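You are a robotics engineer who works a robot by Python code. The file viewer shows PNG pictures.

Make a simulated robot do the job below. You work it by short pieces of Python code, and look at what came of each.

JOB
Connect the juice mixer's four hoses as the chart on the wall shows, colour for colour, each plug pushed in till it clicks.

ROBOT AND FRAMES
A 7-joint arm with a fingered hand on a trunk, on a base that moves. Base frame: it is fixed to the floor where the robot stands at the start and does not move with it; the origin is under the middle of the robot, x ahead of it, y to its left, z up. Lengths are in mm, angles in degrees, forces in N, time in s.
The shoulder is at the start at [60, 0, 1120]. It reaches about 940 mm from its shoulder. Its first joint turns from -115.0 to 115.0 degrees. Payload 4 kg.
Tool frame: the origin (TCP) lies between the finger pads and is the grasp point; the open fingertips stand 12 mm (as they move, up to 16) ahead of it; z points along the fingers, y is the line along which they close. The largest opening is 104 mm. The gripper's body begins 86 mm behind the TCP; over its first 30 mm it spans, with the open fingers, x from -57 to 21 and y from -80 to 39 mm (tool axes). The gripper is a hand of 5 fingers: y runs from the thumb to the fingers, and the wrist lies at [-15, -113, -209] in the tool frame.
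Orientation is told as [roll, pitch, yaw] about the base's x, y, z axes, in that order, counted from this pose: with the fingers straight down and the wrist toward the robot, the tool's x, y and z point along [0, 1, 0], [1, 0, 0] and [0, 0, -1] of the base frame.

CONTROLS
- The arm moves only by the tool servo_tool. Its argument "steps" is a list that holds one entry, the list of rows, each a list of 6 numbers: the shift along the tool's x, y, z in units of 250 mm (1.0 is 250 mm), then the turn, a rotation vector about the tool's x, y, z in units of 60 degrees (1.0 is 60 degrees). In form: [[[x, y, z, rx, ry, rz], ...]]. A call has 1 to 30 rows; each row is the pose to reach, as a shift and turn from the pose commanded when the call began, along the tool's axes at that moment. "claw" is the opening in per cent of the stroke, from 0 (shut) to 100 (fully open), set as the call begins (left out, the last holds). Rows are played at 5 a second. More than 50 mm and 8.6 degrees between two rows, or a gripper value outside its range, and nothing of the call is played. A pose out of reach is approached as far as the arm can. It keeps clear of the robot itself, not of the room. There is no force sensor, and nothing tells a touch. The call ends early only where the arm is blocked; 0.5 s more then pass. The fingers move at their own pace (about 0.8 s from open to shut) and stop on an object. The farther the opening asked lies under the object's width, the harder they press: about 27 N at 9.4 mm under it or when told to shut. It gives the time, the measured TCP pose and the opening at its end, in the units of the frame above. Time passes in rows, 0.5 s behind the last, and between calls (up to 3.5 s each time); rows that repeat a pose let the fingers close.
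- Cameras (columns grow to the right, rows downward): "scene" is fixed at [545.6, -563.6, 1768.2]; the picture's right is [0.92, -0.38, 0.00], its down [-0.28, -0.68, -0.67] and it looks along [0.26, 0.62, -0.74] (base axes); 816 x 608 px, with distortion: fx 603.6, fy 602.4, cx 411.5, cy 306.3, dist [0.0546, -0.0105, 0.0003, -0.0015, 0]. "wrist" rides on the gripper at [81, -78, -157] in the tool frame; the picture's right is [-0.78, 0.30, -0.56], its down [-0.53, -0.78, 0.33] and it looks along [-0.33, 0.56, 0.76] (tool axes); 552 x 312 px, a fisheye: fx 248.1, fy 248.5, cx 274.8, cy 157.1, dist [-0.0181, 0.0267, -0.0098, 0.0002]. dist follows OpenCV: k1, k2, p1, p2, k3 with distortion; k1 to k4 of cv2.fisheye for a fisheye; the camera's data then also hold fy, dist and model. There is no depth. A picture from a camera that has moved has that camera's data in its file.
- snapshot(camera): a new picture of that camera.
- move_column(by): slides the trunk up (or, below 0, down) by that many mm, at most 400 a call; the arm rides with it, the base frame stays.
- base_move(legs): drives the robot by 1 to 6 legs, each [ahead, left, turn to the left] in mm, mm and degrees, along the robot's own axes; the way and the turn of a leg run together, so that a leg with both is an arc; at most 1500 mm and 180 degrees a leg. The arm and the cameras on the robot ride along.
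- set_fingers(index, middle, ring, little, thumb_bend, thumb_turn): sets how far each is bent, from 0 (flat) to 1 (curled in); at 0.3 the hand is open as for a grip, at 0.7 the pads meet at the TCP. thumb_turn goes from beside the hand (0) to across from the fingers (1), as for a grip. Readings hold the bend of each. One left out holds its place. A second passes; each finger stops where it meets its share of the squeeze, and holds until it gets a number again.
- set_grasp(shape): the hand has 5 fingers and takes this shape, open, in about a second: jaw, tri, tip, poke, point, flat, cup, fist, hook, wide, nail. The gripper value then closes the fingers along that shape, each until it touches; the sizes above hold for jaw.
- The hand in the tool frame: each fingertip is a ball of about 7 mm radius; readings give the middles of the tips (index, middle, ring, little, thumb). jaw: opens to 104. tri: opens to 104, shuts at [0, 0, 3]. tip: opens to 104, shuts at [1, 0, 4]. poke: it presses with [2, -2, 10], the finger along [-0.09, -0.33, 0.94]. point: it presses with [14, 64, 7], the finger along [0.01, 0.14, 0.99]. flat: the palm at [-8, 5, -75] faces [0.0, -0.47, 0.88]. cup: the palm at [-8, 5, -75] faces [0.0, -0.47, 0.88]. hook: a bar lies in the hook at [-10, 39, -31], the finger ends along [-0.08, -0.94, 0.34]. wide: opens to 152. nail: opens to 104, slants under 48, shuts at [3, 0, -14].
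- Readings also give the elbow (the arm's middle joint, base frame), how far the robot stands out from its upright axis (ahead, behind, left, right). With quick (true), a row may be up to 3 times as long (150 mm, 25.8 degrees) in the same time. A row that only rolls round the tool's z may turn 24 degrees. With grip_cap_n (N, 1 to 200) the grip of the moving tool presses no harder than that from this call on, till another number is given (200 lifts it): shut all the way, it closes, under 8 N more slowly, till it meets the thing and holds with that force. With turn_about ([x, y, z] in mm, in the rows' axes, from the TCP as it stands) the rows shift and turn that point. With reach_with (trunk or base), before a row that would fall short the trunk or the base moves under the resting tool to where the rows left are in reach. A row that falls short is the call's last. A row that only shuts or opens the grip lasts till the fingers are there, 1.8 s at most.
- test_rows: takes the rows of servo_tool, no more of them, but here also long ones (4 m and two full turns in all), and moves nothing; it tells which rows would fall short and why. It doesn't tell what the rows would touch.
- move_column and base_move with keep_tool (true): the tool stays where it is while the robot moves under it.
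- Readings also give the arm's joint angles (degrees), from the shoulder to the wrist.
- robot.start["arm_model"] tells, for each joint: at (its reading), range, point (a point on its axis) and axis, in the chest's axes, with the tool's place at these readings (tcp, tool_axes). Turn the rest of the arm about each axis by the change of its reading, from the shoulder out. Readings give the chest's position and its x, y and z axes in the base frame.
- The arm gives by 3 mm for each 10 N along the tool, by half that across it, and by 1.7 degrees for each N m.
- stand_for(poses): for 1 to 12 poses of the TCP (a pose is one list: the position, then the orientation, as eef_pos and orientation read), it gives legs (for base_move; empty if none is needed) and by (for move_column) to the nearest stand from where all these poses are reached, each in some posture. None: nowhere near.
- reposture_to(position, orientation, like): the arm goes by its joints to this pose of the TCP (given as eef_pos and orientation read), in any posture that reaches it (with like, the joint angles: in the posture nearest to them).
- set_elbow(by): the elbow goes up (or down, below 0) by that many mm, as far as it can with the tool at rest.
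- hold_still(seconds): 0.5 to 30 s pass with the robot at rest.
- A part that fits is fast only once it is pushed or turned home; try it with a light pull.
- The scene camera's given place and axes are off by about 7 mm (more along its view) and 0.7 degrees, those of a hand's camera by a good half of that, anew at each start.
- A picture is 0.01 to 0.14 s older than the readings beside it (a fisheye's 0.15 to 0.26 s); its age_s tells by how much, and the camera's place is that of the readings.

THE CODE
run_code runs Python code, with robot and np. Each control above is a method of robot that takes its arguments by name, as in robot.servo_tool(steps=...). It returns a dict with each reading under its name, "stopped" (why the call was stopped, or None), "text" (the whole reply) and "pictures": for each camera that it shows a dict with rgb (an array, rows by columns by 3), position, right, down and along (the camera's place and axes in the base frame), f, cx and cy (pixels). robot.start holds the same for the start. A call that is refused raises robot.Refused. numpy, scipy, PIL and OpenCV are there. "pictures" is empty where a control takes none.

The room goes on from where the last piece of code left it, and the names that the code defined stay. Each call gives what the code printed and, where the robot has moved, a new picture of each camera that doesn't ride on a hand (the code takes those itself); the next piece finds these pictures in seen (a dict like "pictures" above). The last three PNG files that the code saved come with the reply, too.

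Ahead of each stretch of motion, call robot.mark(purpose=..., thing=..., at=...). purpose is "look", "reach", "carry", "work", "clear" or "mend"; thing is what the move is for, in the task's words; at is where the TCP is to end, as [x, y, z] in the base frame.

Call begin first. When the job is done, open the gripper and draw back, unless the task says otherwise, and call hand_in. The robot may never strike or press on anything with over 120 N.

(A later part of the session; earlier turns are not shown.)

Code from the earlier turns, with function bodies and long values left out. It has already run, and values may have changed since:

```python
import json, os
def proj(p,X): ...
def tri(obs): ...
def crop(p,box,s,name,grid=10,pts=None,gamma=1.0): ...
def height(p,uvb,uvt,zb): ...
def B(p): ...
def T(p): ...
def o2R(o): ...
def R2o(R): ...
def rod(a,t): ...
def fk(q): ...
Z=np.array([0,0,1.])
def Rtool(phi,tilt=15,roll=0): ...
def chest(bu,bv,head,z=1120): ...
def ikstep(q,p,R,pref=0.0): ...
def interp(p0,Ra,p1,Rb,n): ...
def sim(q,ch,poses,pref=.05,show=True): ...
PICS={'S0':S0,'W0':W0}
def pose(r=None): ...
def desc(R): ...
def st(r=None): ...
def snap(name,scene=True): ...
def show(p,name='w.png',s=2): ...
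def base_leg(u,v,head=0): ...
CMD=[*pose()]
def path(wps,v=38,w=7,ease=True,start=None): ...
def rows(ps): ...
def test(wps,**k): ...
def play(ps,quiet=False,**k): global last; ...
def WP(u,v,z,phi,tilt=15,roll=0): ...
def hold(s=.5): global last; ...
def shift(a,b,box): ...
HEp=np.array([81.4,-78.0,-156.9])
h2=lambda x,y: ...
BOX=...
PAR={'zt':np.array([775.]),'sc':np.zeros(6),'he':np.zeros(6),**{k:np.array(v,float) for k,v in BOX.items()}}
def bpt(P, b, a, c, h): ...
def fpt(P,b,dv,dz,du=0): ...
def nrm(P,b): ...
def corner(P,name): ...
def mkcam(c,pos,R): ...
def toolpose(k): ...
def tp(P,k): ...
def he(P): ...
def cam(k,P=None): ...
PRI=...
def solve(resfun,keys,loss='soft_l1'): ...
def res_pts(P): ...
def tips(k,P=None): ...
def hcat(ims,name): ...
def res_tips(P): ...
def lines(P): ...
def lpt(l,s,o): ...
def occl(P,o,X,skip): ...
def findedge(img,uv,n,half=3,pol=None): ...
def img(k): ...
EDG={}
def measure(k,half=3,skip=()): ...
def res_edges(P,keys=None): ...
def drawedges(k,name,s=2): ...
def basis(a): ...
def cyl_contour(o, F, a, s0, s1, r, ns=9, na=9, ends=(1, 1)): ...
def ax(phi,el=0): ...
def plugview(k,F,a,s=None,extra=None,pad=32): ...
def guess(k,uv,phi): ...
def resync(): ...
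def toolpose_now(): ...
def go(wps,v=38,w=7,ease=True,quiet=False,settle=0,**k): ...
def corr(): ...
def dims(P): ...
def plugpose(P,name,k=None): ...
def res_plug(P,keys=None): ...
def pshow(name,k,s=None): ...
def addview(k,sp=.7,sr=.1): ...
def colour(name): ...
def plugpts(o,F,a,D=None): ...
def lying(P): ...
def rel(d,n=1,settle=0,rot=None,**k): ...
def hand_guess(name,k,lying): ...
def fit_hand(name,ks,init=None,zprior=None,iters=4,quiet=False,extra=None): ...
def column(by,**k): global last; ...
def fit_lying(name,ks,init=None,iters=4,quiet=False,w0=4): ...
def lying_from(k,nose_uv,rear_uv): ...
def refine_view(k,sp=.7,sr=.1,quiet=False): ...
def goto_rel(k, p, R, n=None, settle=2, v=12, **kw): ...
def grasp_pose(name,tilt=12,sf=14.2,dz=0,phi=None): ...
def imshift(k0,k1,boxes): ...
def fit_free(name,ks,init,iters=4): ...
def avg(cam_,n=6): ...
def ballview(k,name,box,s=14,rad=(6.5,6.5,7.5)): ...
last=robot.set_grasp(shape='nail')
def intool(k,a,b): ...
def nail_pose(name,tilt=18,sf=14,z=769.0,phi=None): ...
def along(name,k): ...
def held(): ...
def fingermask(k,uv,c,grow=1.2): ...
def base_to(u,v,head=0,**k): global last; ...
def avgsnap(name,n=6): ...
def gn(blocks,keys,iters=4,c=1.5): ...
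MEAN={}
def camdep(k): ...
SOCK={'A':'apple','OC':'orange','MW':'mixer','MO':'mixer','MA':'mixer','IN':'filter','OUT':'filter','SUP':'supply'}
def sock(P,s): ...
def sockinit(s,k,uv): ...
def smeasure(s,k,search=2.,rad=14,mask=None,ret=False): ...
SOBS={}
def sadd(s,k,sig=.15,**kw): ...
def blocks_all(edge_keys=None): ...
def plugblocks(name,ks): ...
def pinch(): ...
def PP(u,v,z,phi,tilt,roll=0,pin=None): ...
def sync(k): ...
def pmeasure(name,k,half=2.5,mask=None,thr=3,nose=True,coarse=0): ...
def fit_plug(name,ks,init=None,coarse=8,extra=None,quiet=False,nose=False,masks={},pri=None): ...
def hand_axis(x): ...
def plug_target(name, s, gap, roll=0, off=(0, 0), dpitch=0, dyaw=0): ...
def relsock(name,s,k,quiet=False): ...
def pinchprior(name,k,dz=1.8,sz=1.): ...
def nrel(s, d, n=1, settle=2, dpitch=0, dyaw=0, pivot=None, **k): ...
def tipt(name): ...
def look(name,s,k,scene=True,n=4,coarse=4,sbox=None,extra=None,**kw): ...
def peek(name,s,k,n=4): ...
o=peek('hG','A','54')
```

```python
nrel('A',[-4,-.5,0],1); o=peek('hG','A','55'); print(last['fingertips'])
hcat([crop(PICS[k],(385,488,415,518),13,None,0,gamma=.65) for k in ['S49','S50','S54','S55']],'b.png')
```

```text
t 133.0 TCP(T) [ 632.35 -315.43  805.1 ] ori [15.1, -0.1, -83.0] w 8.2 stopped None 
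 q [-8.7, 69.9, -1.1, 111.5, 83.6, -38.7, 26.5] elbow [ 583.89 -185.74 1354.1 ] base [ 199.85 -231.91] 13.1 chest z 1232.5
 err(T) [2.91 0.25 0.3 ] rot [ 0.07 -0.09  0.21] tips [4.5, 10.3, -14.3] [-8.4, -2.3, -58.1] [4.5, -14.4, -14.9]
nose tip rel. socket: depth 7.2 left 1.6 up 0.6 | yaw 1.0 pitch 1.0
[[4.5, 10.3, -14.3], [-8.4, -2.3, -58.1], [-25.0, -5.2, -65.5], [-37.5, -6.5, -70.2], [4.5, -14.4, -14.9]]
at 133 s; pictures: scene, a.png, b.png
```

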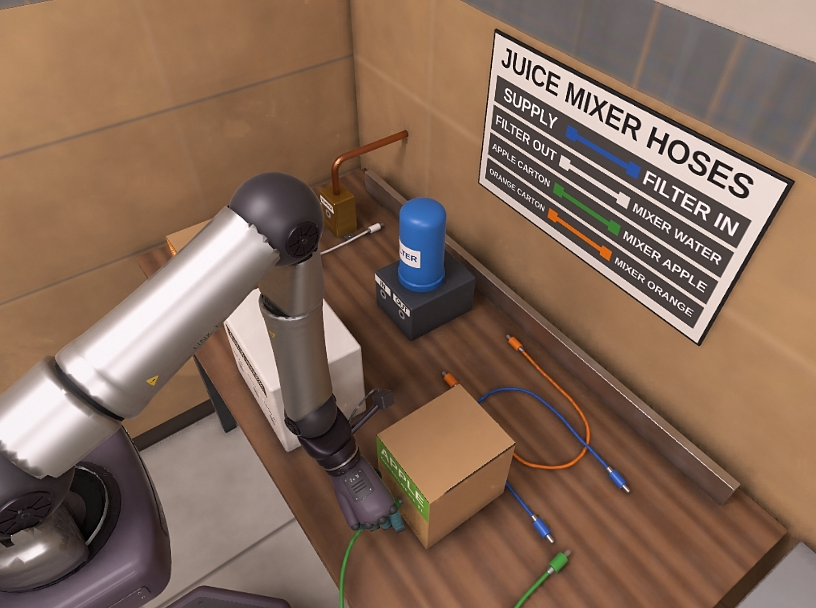

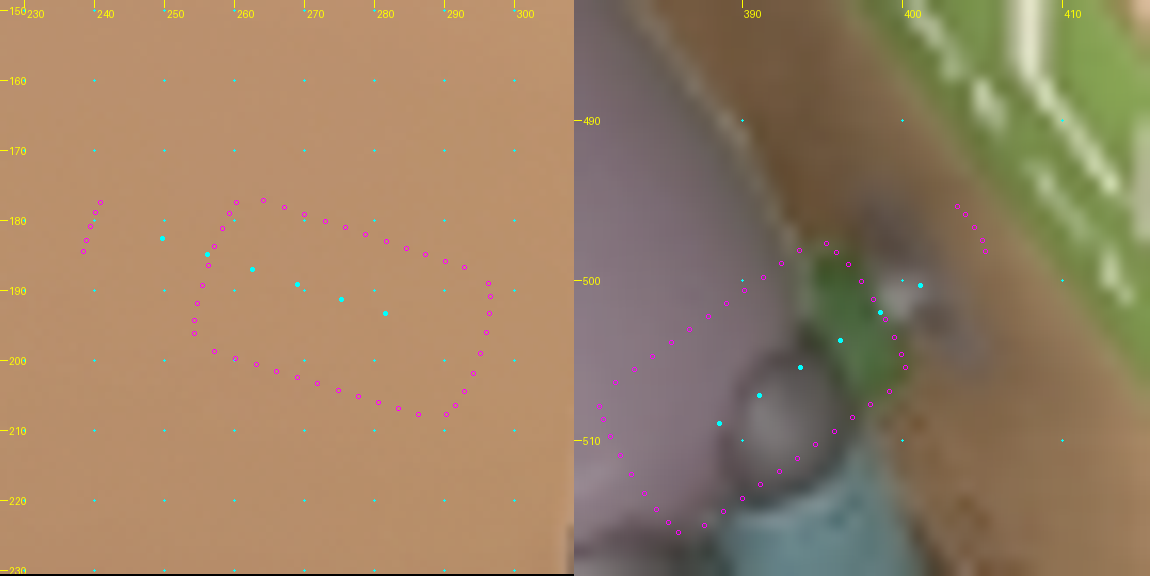

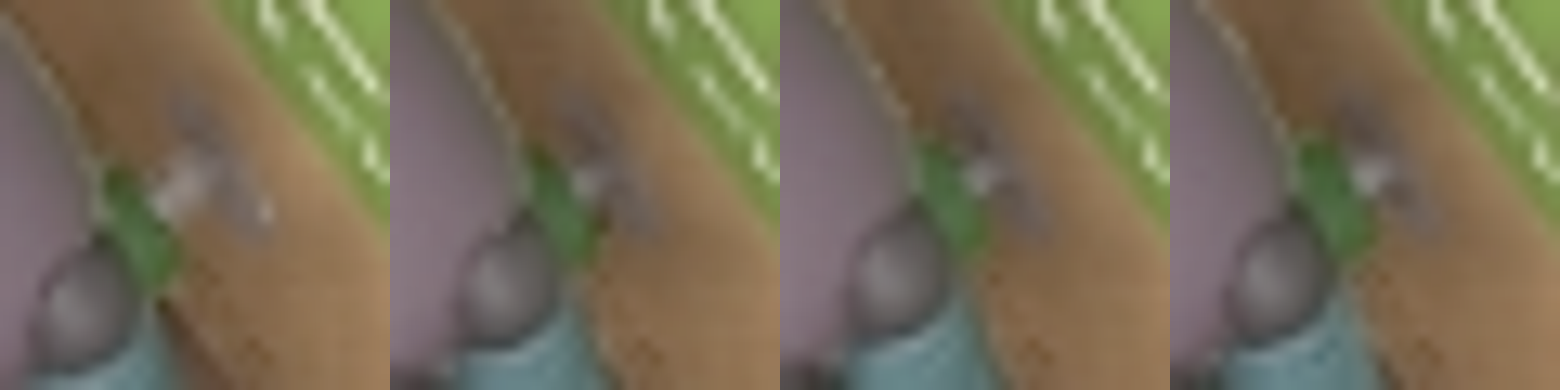

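```python
robot.mark(purpose='clear',thing='green hose plug in the apple carton',at=B([585,-345,870]).tolist())
nrel('A',[3.3,0,0],1,settle=0,quiet=True)
nrel('A',[0,0,0],1,settle=0,claw=30,quiet=True)
p,R=CMD
go([(p+B([-8,0,25]),R),WP(585,-345,865,5,30)],v=20,w=5,settle=2); avgsnap('56',4); refine_view('W56')
n=nrm(PAR,'apple'); F=T(sock(PAR,'A')-n*6)
PAR['GA']=np.array([*F,0.3,0])
def fit_in(name,s,ks,coarse=4):
    MEAN[name]=PAR[name].copy(); PRI[name]=[5,2,1,5,4]
    for it in range(4):
        for k in ks: pmeasure(name,k,2.5 if it==0 else 2,nose=False,coarse=(coarse if k[0]=='W' else 2) if it==0 else 0)
        gn([(lambda P,k=k:res_plug(P,[(name,k)]),[name]) for k in ks],[name],3)
    return relsock(name,s,ks[0])
fit_in('GA','A',['W56','S56']); hcat([pshow('GA','W56'),pshow('GA','S56')],'a.png'); show(PICS['W56'])
```

```text
t 137.2 TCP(T) [ 585.38 -344.47  865.  ] ori [29.8, 0.1, -71.7] w 31.8 stopped None 
 q [-3.7, 67.8, -4.1, 133.0, 38.9, -57.8, 66.2] elbow [ 581.12 -215.61 1365.8 ] base [ 199.75 -231.89] 13.1 chest z 1232.6
 err(T) [0.38 0.53 0.  ] rot [ 0.08  0.21 -0.05] tips [2.0, 22.2, -14.1] [-8.2, -4.1, -47.4] [1.9, -23.6, -15.1]
W56 d [ 0.52  0.73 -0.56 -0.02  0.15  0.04] 72 0.08
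nose tip rel. socket: depth 7.1 left -0.1 up 1.2 | yaw -0.1 pitch 3.6
at 137 s; pictures: scene, a.png, w.png
```

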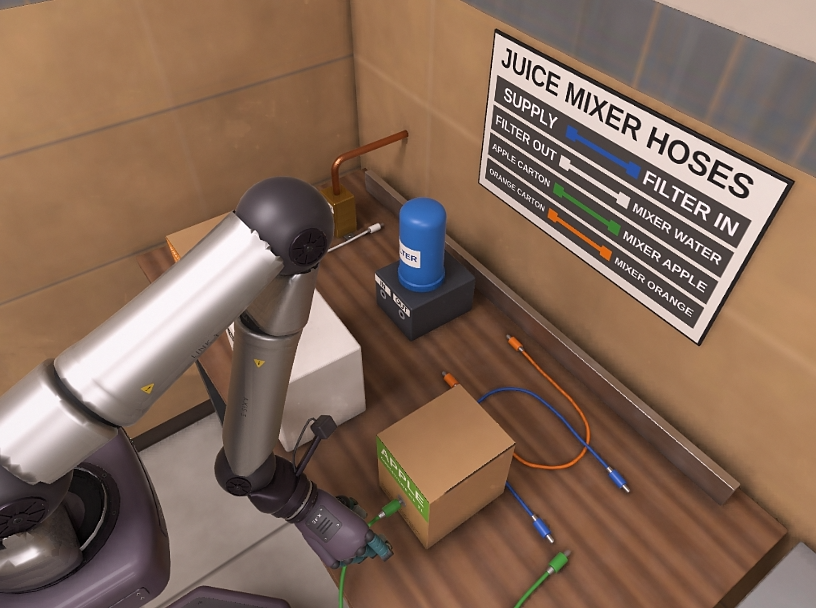

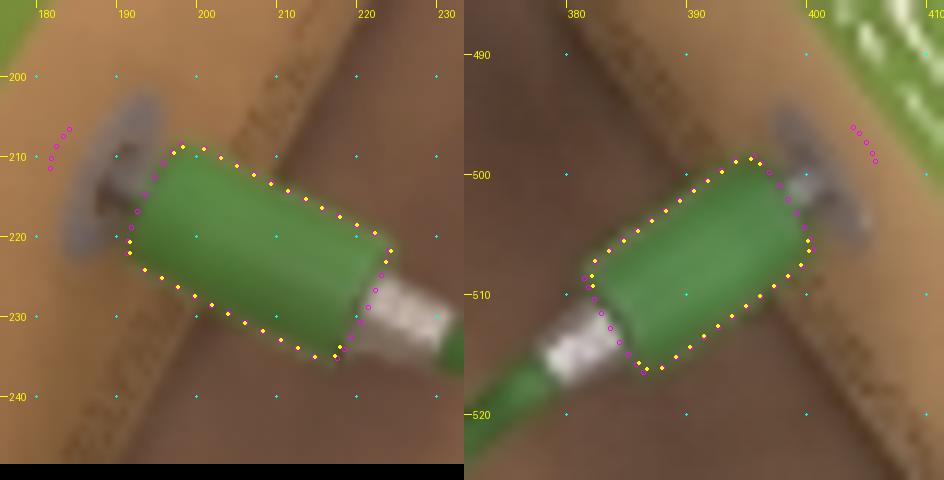

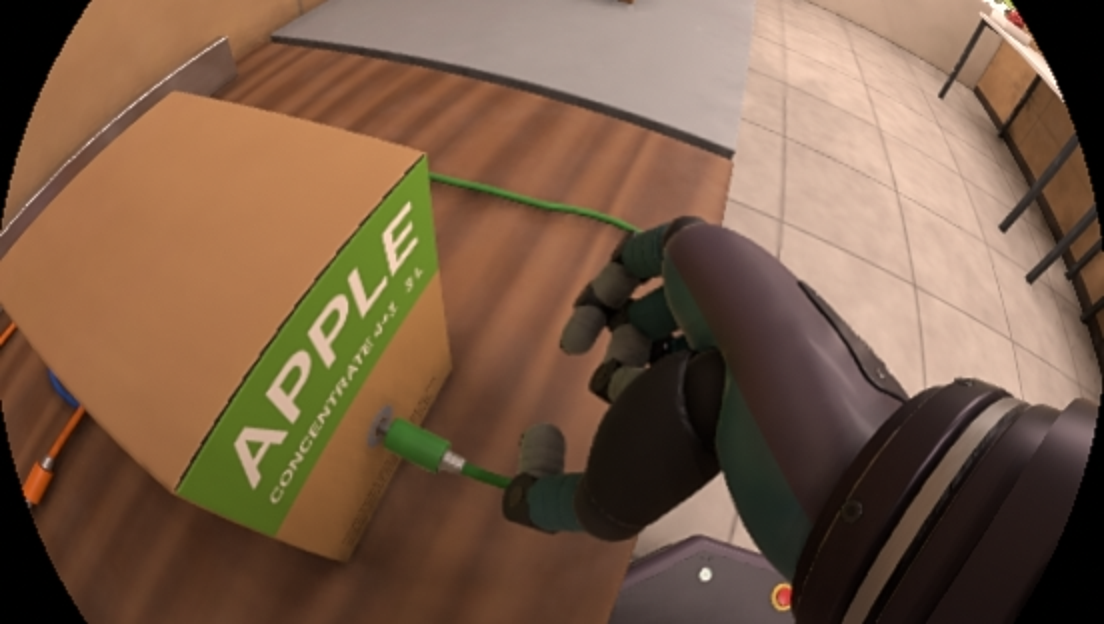

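```python
fit_plug('G1',['S56'],lying_from('S56',(571,549),(547,575))); hcat([pshow('G1','S56')],'b.png')
PIN=np.array([2.6,-.6,-14.4])
def pin_of(name,sf=15.5): x=PAR[name]; return np.array(x[:3])-sf*T(ax(x[3]))
c=pin_of('G1'); phi=PAR['G1'][3]
robot.mark(purpose='reach',thing='second green hose plug',at=PP(c[0],c[1],770,phi,21)[0].tolist())
sync('W56')
wps=[PP(620,-500,880,phi,26),PP(740,c[1]-5,860,phi,22),PP(c[0],c[1],806,phi,21)]
test(wps)
go(wps,v=34,settle=2,claw=28); avgsnap('57',3); refine_view('W57')
fit_plug('G1',['W57']); hcat([pshow('G1','W57'),pshow('G1','S57')],'a.png'); show(PICS['W57'])
```

```text
G1 [ 827.15 -525.1   771.38    4.76   -0.05] sd [0.42 0.32 0.4  1.21 0.99] rms [0.25] n [30]
12 rows: every row is in reach
fingertips at the last pose, as now bent (base frame): [[918.0, -349.0, 808.0], [889.0, -330.0, 836.0], [870.0, -333.0, 837.0], [858.0, -335.0, 839.0], [903.0, -304.0, 809.0]]
t 140.2 TCP(T) [ 811.51 -528.46  793.2 ] ori [21.4, -0.2, -71.8] w 29.0 stopped None 
 q [-1.4, 86.2, -35.1, 76.5, 40.2, -3.7, 57.1] elbow [ 605.48 -226.01 1255.6 ] base [ 199.75 -231.89] 13.1 chest z 1232.1
 err(T) [-2.97 -1.7   1.58] rot [-0.17 -0.42  0.1 ] tips [1.8, 22.9, -14.3] [-7.6, -3.7, -46.6] [1.9, -23.0, -15.2]
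G1 [ 827.22 -524.08  771.4     2.65   -0.07] sd [0.19 0.25 0.39 0.94 0.97] rms [0.19] n [23]
at 140 s; pictures: scene, b.png, a.png, w.png
```

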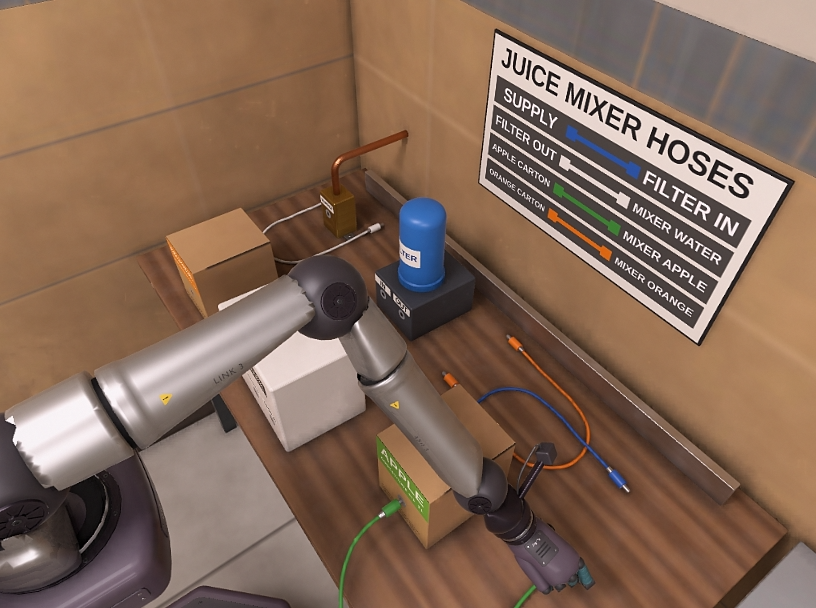

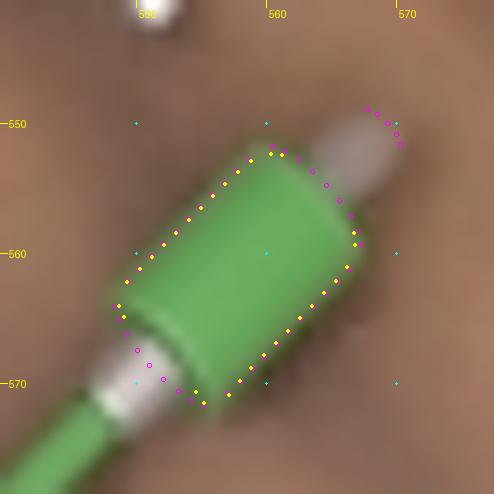

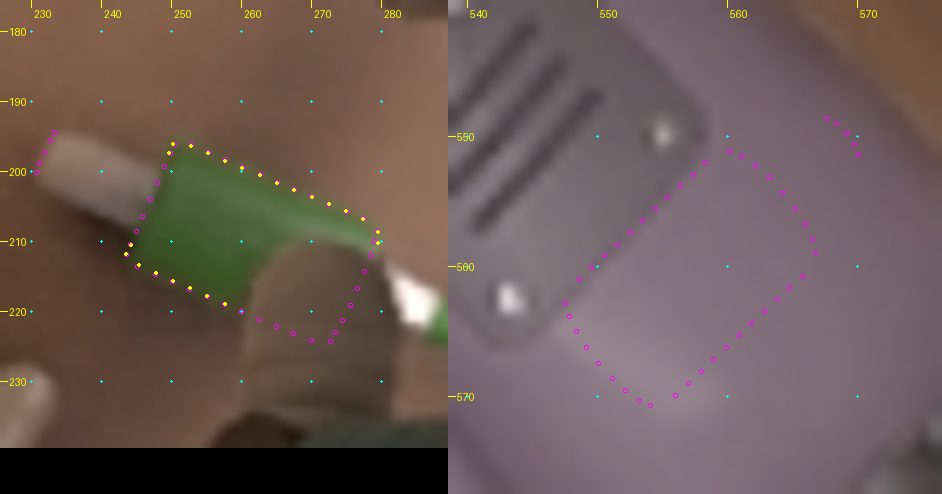

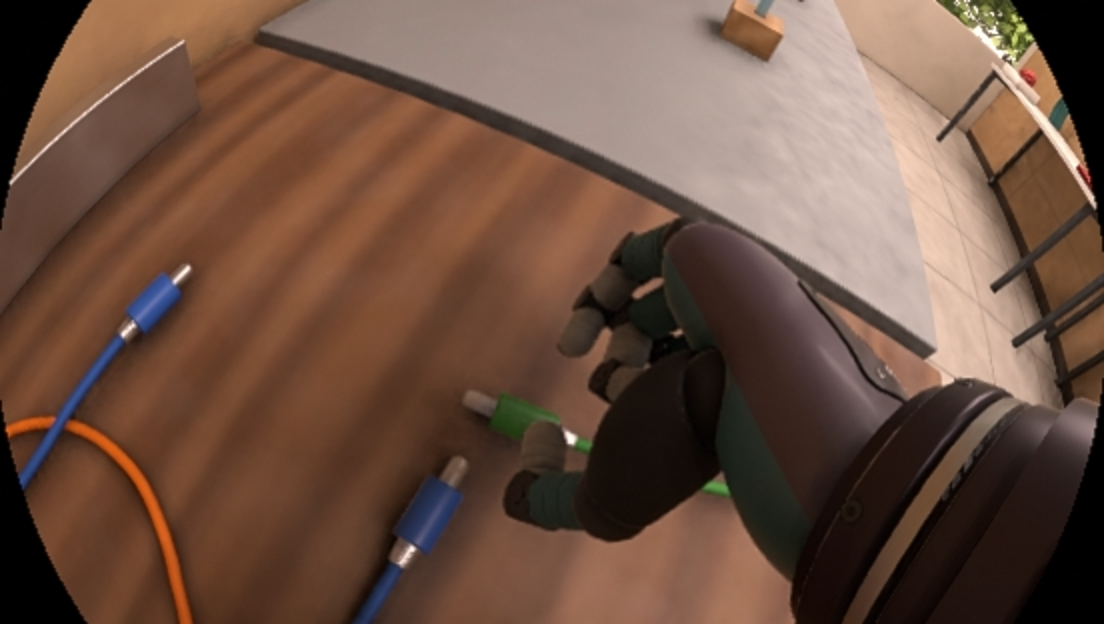

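```python
def descend(name,k0,k1,tilt=21,roll=0,sf=15.5,z=770.0,claw=24,phi=None,v=12):
    c=pin_of(name,sf); phi=PAR[name][3] if phi is None else phi; sync(k0)
    p,R=PP(c[0],c[1],z,phi,tilt,roll); h=CMD[0][2]-p[2]
    go([(p+Z*h*.45,R),(p,R)],v=v,w=4,settle=2,claw=claw); avgsnap(k1,3); refine_view('W'+k1)
    fit_plug(name,['W'+k1]); along(name,'W'+k1)
    hcat([ballview('W'+k1,name,(225,140,325,240),6,(6.5,0,7.5))],'a.png')
descend('G1','W57','58',21,5,z=770.3)
```

```text
t 141.7 TCP(T) [ 818.33 -523.09  756.5 ] ori [20.8, 5.0, -74.3] w 25.1 stopped None 
 q [1.0, 90.8, -34.8, 69.1, 42.2, 2.2, 58.6] elbow [ 606.44 -241.45 1227.5 ] base [ 199.75 -231.89] 13.1 chest z 1232.2
 err(T) [3.89 0.93 0.57] rot [-0.01  0.2  -0.28] tips [3.4, 19.4, -14.3] [-8.7, -4.1, -47.5] [1.5, -19.4, -14.6]
G1 [ 829.01 -522.51  771.22    4.85    0.3 ] sd [0.17 0.23 0.39 0.76 0.97] rms [0.27] n [25]
tips rel. plug front (along, left, up): index,thumb [[-13.4, -21.1, -2.0], [-13.6, 17.6, 1.0]] z [769.2 772.1]
at 142 s; pictures: scene, a.png
```

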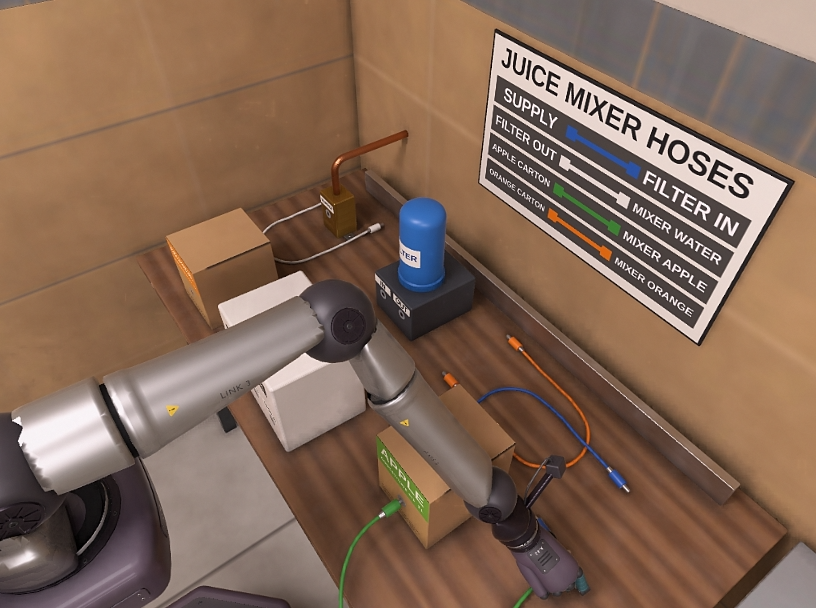

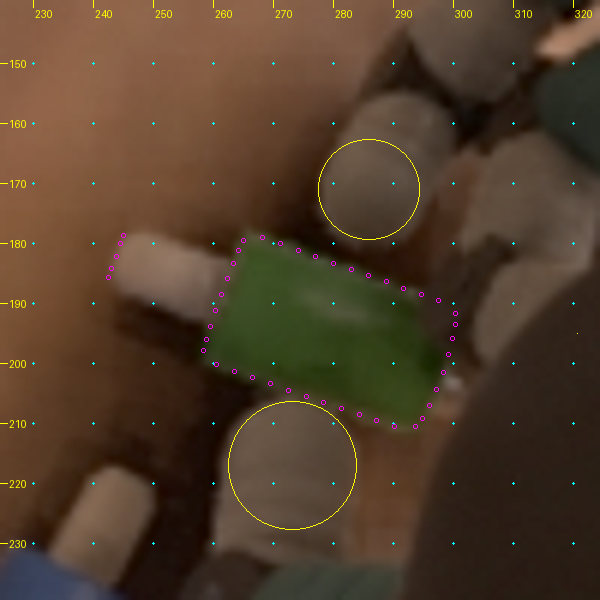

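```python
def grab(k,dz=0,lift=25):
    rel([0,0,dz],1,settle=2,claw=0,grip_cap_n=7,quiet=True); w1=last['gripper_width']; snap(k+'a',scene=False)
    if not held(): print('missed',w1); return False
    ps=[(CMD[0]+Z*t,CMD[1]) for t in (0,0,3,8,lift*.65,lift,lift)]
    play(ps,claw=0,grip_cap_n=200); avgsnap(k,3); print('width',w1,last['gripper_width'])
    bx=(225,150,315,225); hcat([crop(PICS['W'+q],bx,6,None,10,gamma=.6) for q in [k+'a',k]],'a.png'); return held()
grab('59',-1)
refine_view('W59'); fit_plug('hG',['W59'],[16,-2,-11,-2,17],extra=pinchprior('hG','W59',1.2),pri=[6,5,4,12,3])
hcat([pshow('hG','W59')],'b.png')
```

```text
t 145.7 TCP(T) [ 818.08 -524.16  779.5 ] ori [20.7, 5.0, -74.1] w 9.4 stopped None 
 q [0.9, 86.9, -33.9, 72.6, 41.1, 2.0, 57.3] elbow [ 606.09 -240.75 1251.2 ] base [ 199.75 -231.89] 13.1 chest z 1232.1
 err(T) [ 3.64 -0.14 -0.43] rot [-0.01  0.3  -0.07] tips [4.2, 11.0, -13.4] [-9.3, -2.8, -59.4] [2.9, -13.8, -15.1]
width 11.8 9.4
hG [15.53 -1.74 -8.76 -0.2  18.81] sd [0.42 0.43 0.74 1.27 2.1 ] rms [0.26] n [23]
at 146 s; pictures: scene, a.png, b.png
```

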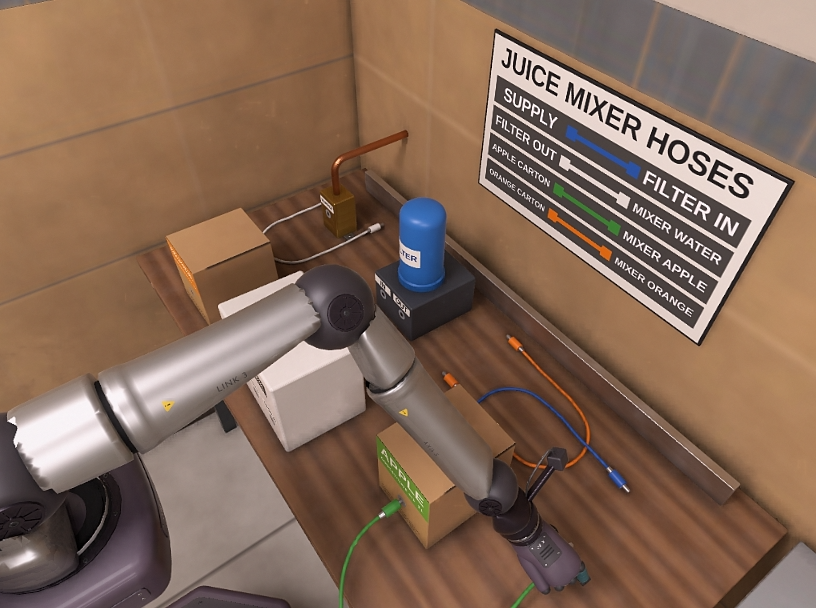

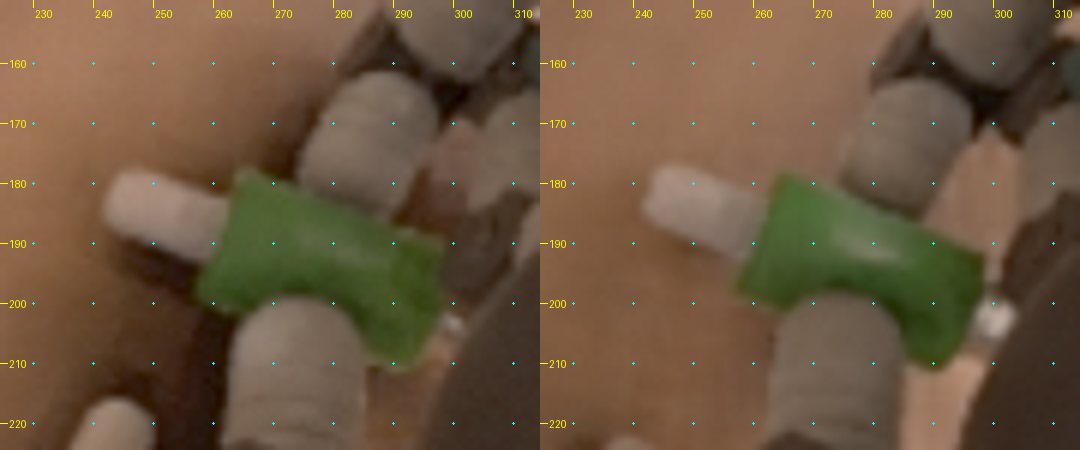

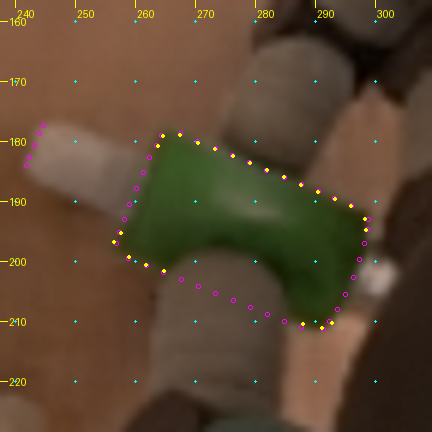

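```python
p1,R1=plug_target('hG','MA',12,roll=18)
robot.mark(purpose='carry',thing='green hose plug to the mixer APPLE socket',at=p1.tolist())
sync('W59')
wps=[PP(790,-530,840,10,24,5),PP(710,-525,880,25,28,3),PP(625,-490,885,32,32)]
test(wps,v=30); go(wps,v=30); snap('60')
if held():
    base_to(75,-70); snap('61')
hcat([crop(PICS['W'+q],(225,150,315,225),6,None,10,gamma=.6) for q in ['59','60','61']],'a.png'); show(PICS['W61'])
```

```text
10 rows: every row is in reach
fingertips at the last pose, as now bent (base frame): [[730.0, -339.0, 885.0], [696.0, -356.0, 917.0], [682.0, -367.0, 913.0], [673.0, -375.0, 912.0], [711.0, -323.0, 886.0]]
t 149.0 TCP(T) [ 631.   -487.88  871.2 ] ori [32.0, 0.0, -44.8] w 9.1 stopped None 
 q [46.6, 63.6, 0.1, 118.2, -23.0, -49.1, 45.0] elbow [ 471.04 -463.8  1389.1 ] base [ 199.75 -231.89] 13.1 chest z 1234.4
 err(T) [ 1.08 -0.25 -0.21] rot [-0.   -0.   -0.15] tips [3.3, 10.3, -13.1] [-9.3, -2.8, -59.4] [3.9, -13.7, -15.3]
t 151.0 TCP(T) [ 505.34 -324.04  870.  ] ori [32.1, -0.1, -44.6] w 9.2 stopped None 
 q [46.7, 63.7, 0.1, 118.1, -23.1, -49.1, 45.1] elbow [ 345.56 -299.17 1390.3 ] base [ 70.82 -74.05] 13.3 chest z 1236.0
at 152 s; pictures: scene, a.png, w.png
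```

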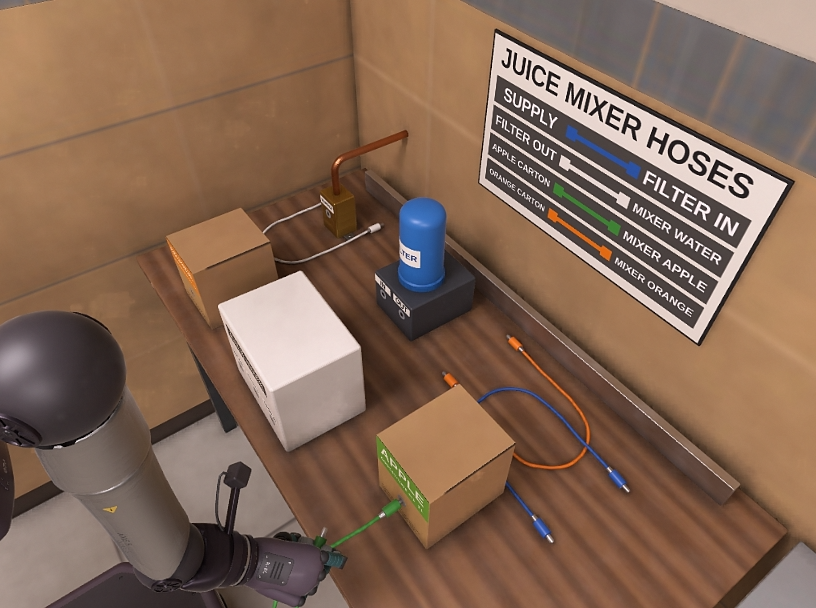

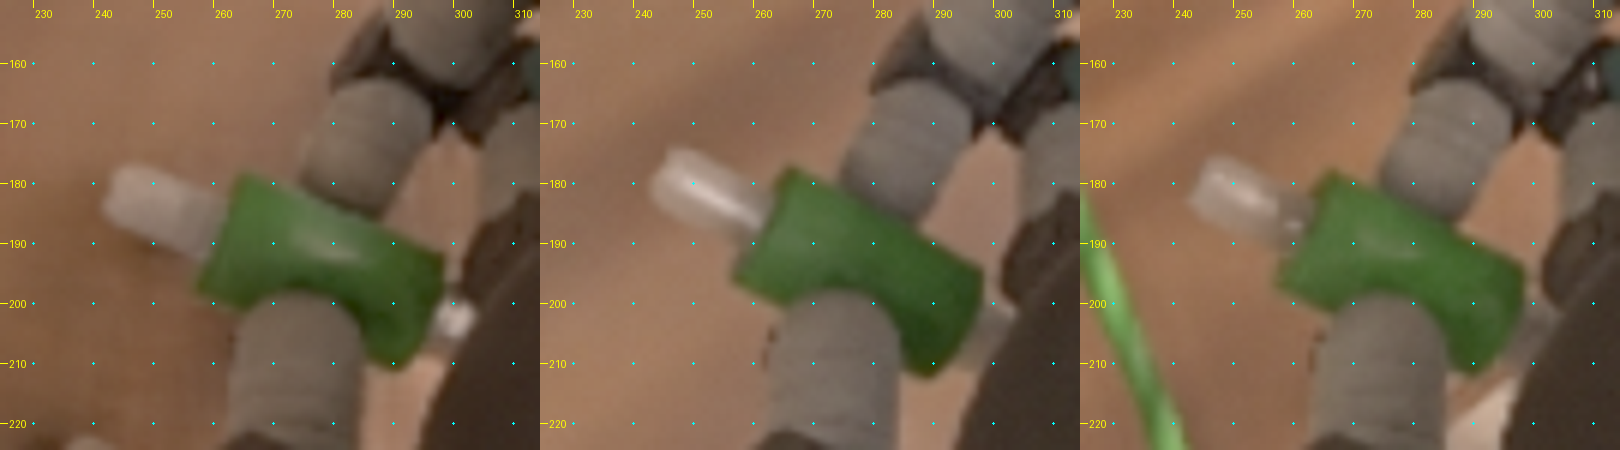

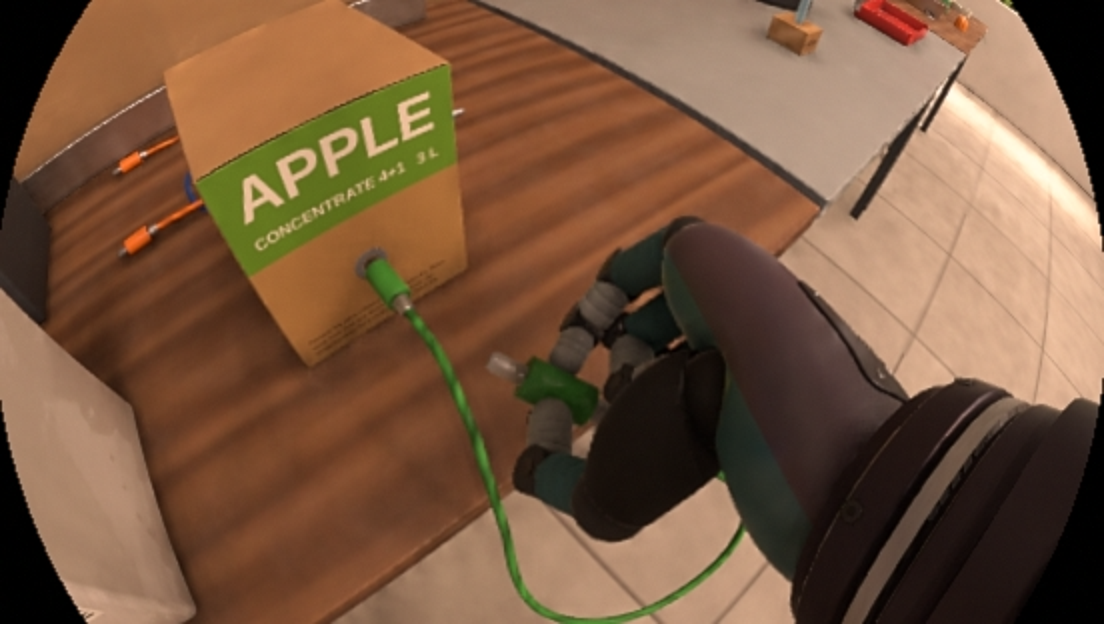

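```python
wps=[PP(480,-190,865,28,32,3),PP(470,-60,832,18,32,8)]
test(wps,v=32); go(wps,v=32,settle=2); avgsnap('62',5); refine_view('W62'); show(PICS['W62'],'w.png',3)
for s in ['MA','MO','MW']: print(s,proj(cam('W62'),sock(PAR,s)))
fit_plug('hG',['W62','S62']); hcat([pshow('hG','W62'),pshow('hG','S62')],'a.png')
```

```text
10 rows: every row is in reach
fingertips at the last pose, as now bent (base frame): [[477.0, 41.0, 830.0], [443.0, 30.0, 864.0], [427.0, 23.0, 861.0], [416.0, 17.0, 860.0], [464.0, 61.0, 835.0]]
t 155.1 TCP(T) [475.22 -57.69 819.9 ] ori [31.9, 7.9, -58.7] w 9.5 stopped None 
 q [18.3, 82.4, 25.7, 127.2, 30.9, -77.2, 40.4] elbow [ 461.61 -182.62 1280.2 ] base [ 70.57 -73.79] 13.3 chest z 1236.0
 err(T) [ 0.46 -0.6   1.44] rot [-0.13  0.06 -0.04] tips [3.8, 10.8, -13.1] [-9.3, -2.8, -59.4] [3.2, -14.4, -15.7]
W62 d [-0.33  0.4   0.    0.01  0.    0.04] 33 0.05
MA [197.62 151.22]
MO [142.22 211.21]
MW [ 94.17 268.76]
hG [13.86 -1.63 -9.09 -7.07  2.56] sd [0.22 0.26 0.52 1.   2.  ] rms [0.27, 0.46] n [22, 17]
at 156 s; pictures: scene, w.png, a.png
```

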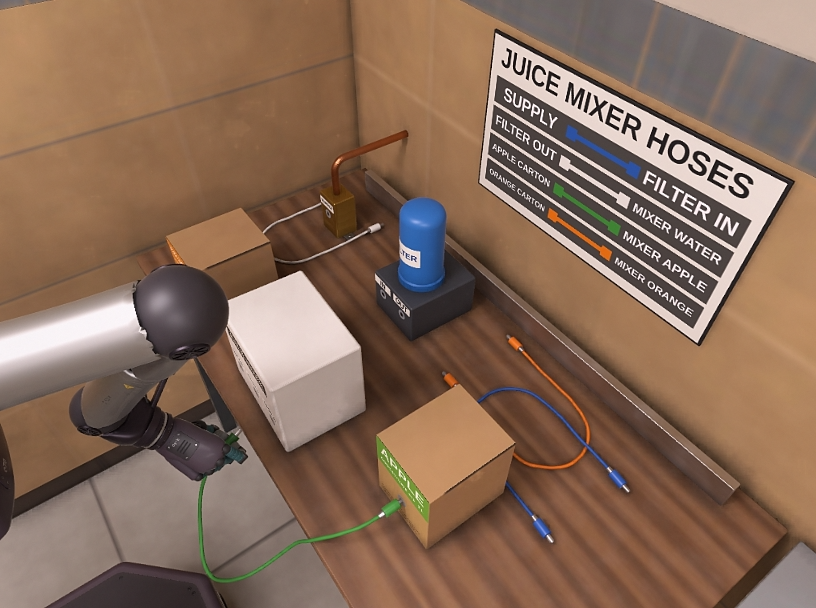

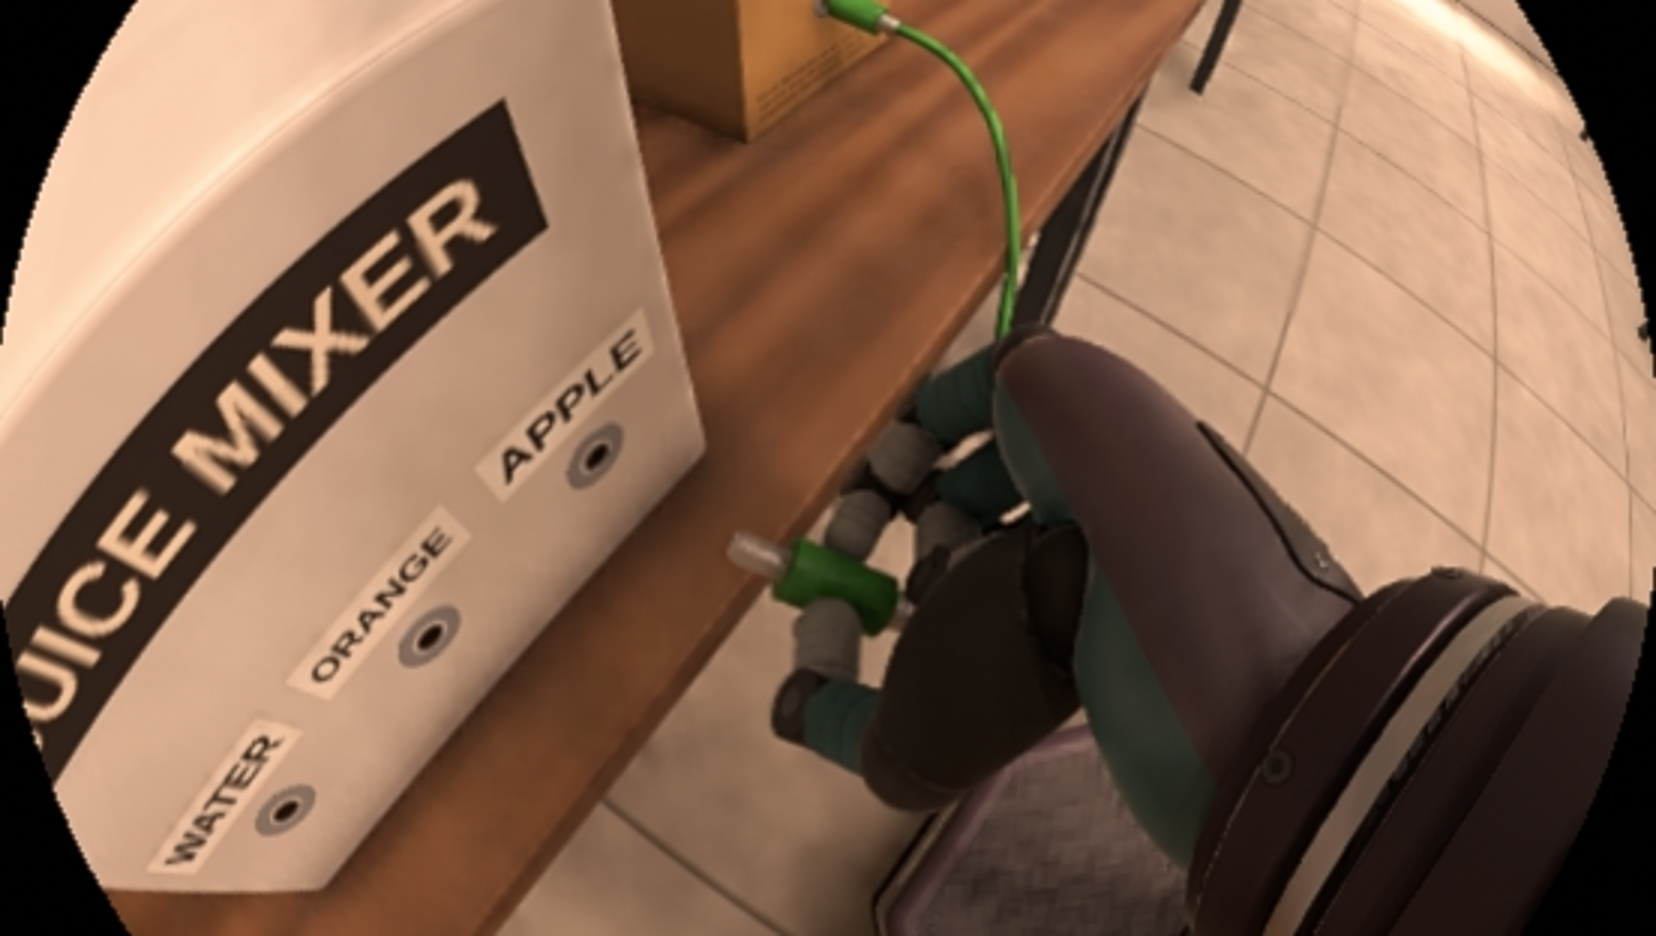

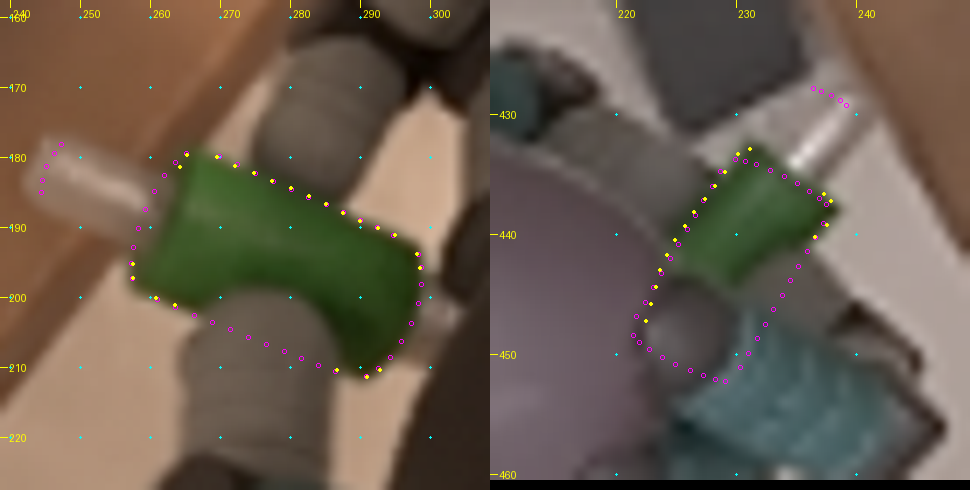

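```python
KEEP=['S0','W0','W1','W2','W3','W4','W5','W6','W7','W10','W11','W17','W18','W27','W32','W36','W37','W39','W56','W61','W62']
for s in ['MA','MO','MW']: sadd(s,'W62',sig=.12)
refine_view('W61',3,.3)
def fullBA(extra=[]):
    ks=[k for k in KEEP if EDG.get(k)]
    keys=['zt','sc','he','rr','chart','sh']+list(BOX)+['s'+s for s in SOCK]+['d'+k for k in set(KEEP+[k for s,k in SOBS]) if k[0]=='W']
    MEAN['zt']=np.array([763.2]); PRI['zt']=[.7]
    return gn(blocks_all(ks)+extra,keys,2)
sd=fullBA()
for k in ['zt','sc','he','mixer','sh','sMA','sMO','sMW','dW62']: print(k,PAR[k],sd[k])
for s in ['MA','MO','MW']: print(s,T(sock(PAR,s)),proj(cam('W62'),sock(PAR,s))-SOBS[s,'W62'][0])
hcat([crop(PICS['S62'],(220,422,250,452),22,None,2,gamma=.9),crop(PICS['W62'],(236,168,276,208),16,None,5,gamma=.7)],'a.png')
```

```text
MA W62 [198.32 151.79] shift [0.7  0.57] misfit 0.26
MO W62 [142.86 212.  ] shift [0.64 0.79] misfit 0.25
MW W62 [ 94.89 269.89] shift [0.71 1.12] misfit 0.23
W61 d [-0.98  0.43 -0.04 -0.01  0.05 -0.05] 80 0.1
zt [763.25] [0.65]
sc [ 3.99 -6.2  -4.23  0.28 -0.63  0.16] [1.36 1.01 1.45 0.06 0.07 0.06]
he [-0.55 -2.51 -1.75  0.08 -0.17  0.33] [0.37 0.33 0.48 0.06 0.05 0.06]
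mixer [555.71  17.9   -2.21 170.04 230.4  196.04] [0.43 0.36 0.11 0.59 0.86 1.02]
sh [55.34 72.17] [0.95 0.46]
sMA [-72.1   55.36  -0.04] [0.29 1.   0.34]
sMO [ 0.04 55.24 -0.11] [0.27 1.04 0.34]
sMW [72.21 55.13 -0.16] [0.44 1.07 0.36]
dW62 [ 0.27  0.27  0.14  0.02 -0.    0.01] [0.43 0.41 0.57 0.08 0.09 0.08]
MA [552.89 -54.15 818.61] [0. 0.]
MO [555.6   17.94 818.48] [ 0. -0.]
MW [558.34  90.06 818.38] [-0.01 -0.03]
at 156 s; pictures: a.png
```

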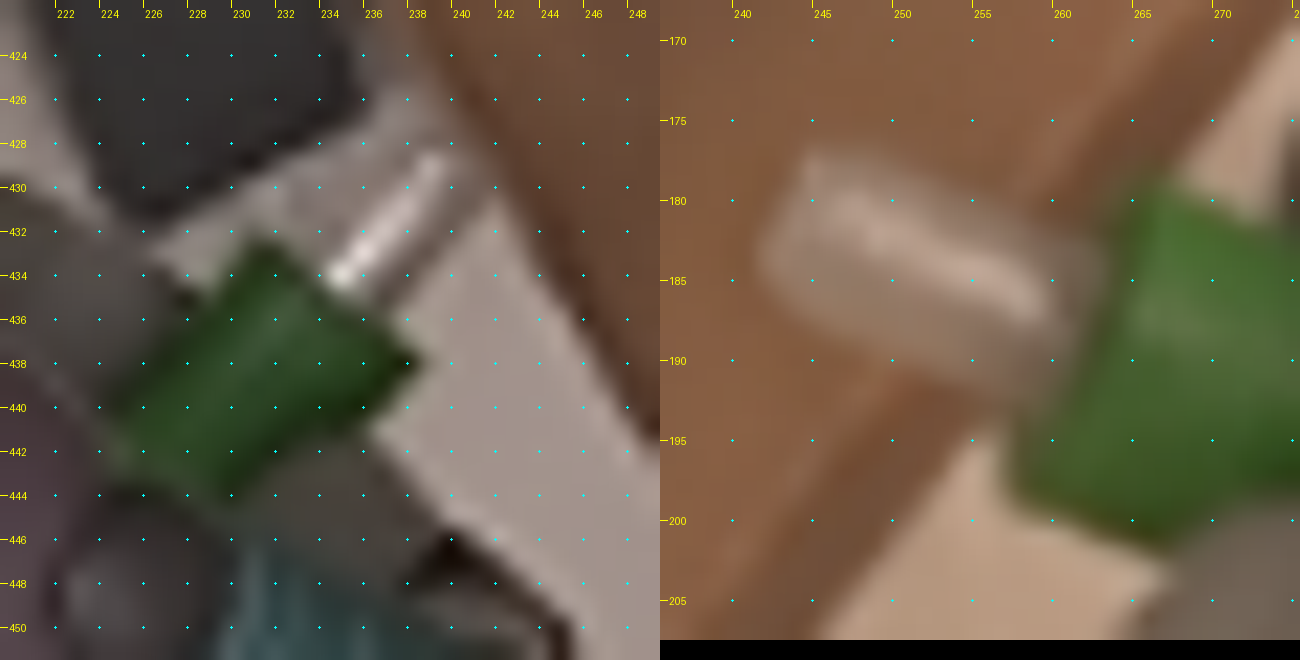

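```python
def ptres(name,pts,also=None):
    def f(P):
        r=[(proj(cam(k,P),(lambda F,a:F+a*s)(*plugpose(P,name,k)))-uv)/sig for k,s,uv,sig in pts]
        if also: r.append(also(P))
        return np.concatenate(r)
    return f
fit_plug('hG',['W62'],[14.5,-1.5,-10.3,-1,14],extra=ptres('hG',[('S62',0,(235,434.8),.3),('S62',14,(239.8,428.7),.3),('W62',14,(243.8,181.3),.5)]),coarse=2)
hcat([pshow('hG','W62'),pshow('hG','S62')],'b.png')
sync('W62')
p1,R1=plug_target('hG','MA',16,roll=20)
print('camera',T(p1+R1@HEp),'at seat',T(p1+R1@HEp)+[24,0,0],'mixer top',PAR['zt'][0]+PAR['mixer'][5])
test([(p1,R1)],v=14,w=5)
```

```text
hG [14.75 -1.45 -8.06 -1.64 15.03] sd [0.3  0.25 0.45 1.1  2.09] rms [0.42] n [22]
camera [551.47 -37.95 995.85] at seat [575.47 -37.95 995.85] mixer top 959.288562919929
7 rows: every row is in reach
fingertips at the last pose, as now bent (base frame): [[509.0, 55.0, 815.0], [486.0, 49.0, 859.0], [468.0, 47.0, 862.0], [456.0, 46.0, 864.0], [504.0, 78.0, 825.0]]
at 156 s; pictures: scene, b.png
```

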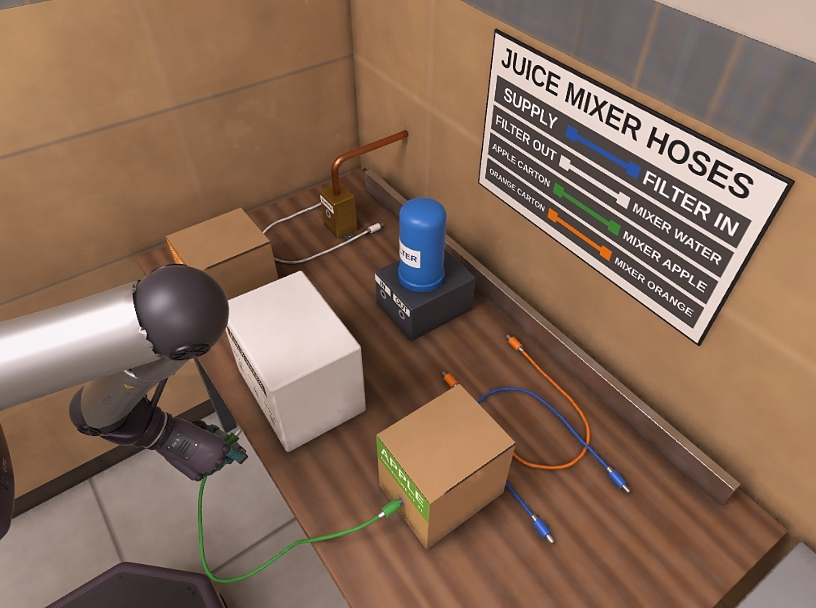

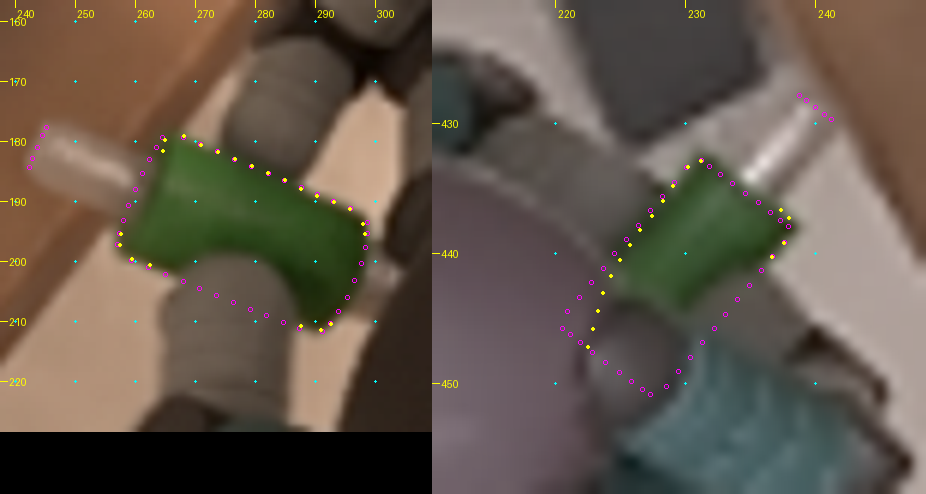

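```python
print(proj(cam('S62'),tips('W62')[[0,4]]))
i0=crop(PICS['S62'],(232,355,284,432),10,None,5,proj(cam('S62'),np.array([sock(PAR,s) for s in ['MA','MO','MW']])),gamma=1.5)
PAR['hG']=np.array([15.1,-1.8,-9.2,-1.6,15.])
p1,R1=plug_target('hG','MA',18,roll=20)
go([(p1,R1)],v=14,w=5,settle=2); avgsnap('63',6); refine_view('W63'); show(PICS['W63'])
o=peek('hG','MA','63',6)
hcat([i0,crop(PICS['S63'],(245,408,281,444),20,None,2,proj(cam('S63'),sock(PAR,'MA')),gamma=1)],'b.png')
```

```text
[[234.39 444.94]
 [223.03 436.63]]
t 158.5 TCP(T) [506.65 -48.7  805.  ] ori [14.4, 20.1, -80.2] w 9.6 stopped None 
 q [23.5, 76.3, 35.6, 114.7, 65.8, -54.4, 20.0] elbow [ 442.47 -206.55 1318.6 ] base [ 70.57 -73.79] 13.3 chest z 1236.0
 err(T) [-2.14  0.74 -1.09] rot [0.11 0.01 0.37] tips [2.8, 11.2, -13.1] [-9.3, -2.8, -59.4] [3.2, -14.4, -15.7]
nose tip rel. socket: depth -20.3 left 1.3 up -0.4 | yaw 0.4 pitch -0.0
at 161 s; pictures: scene, w.png, a.png, b.png
```

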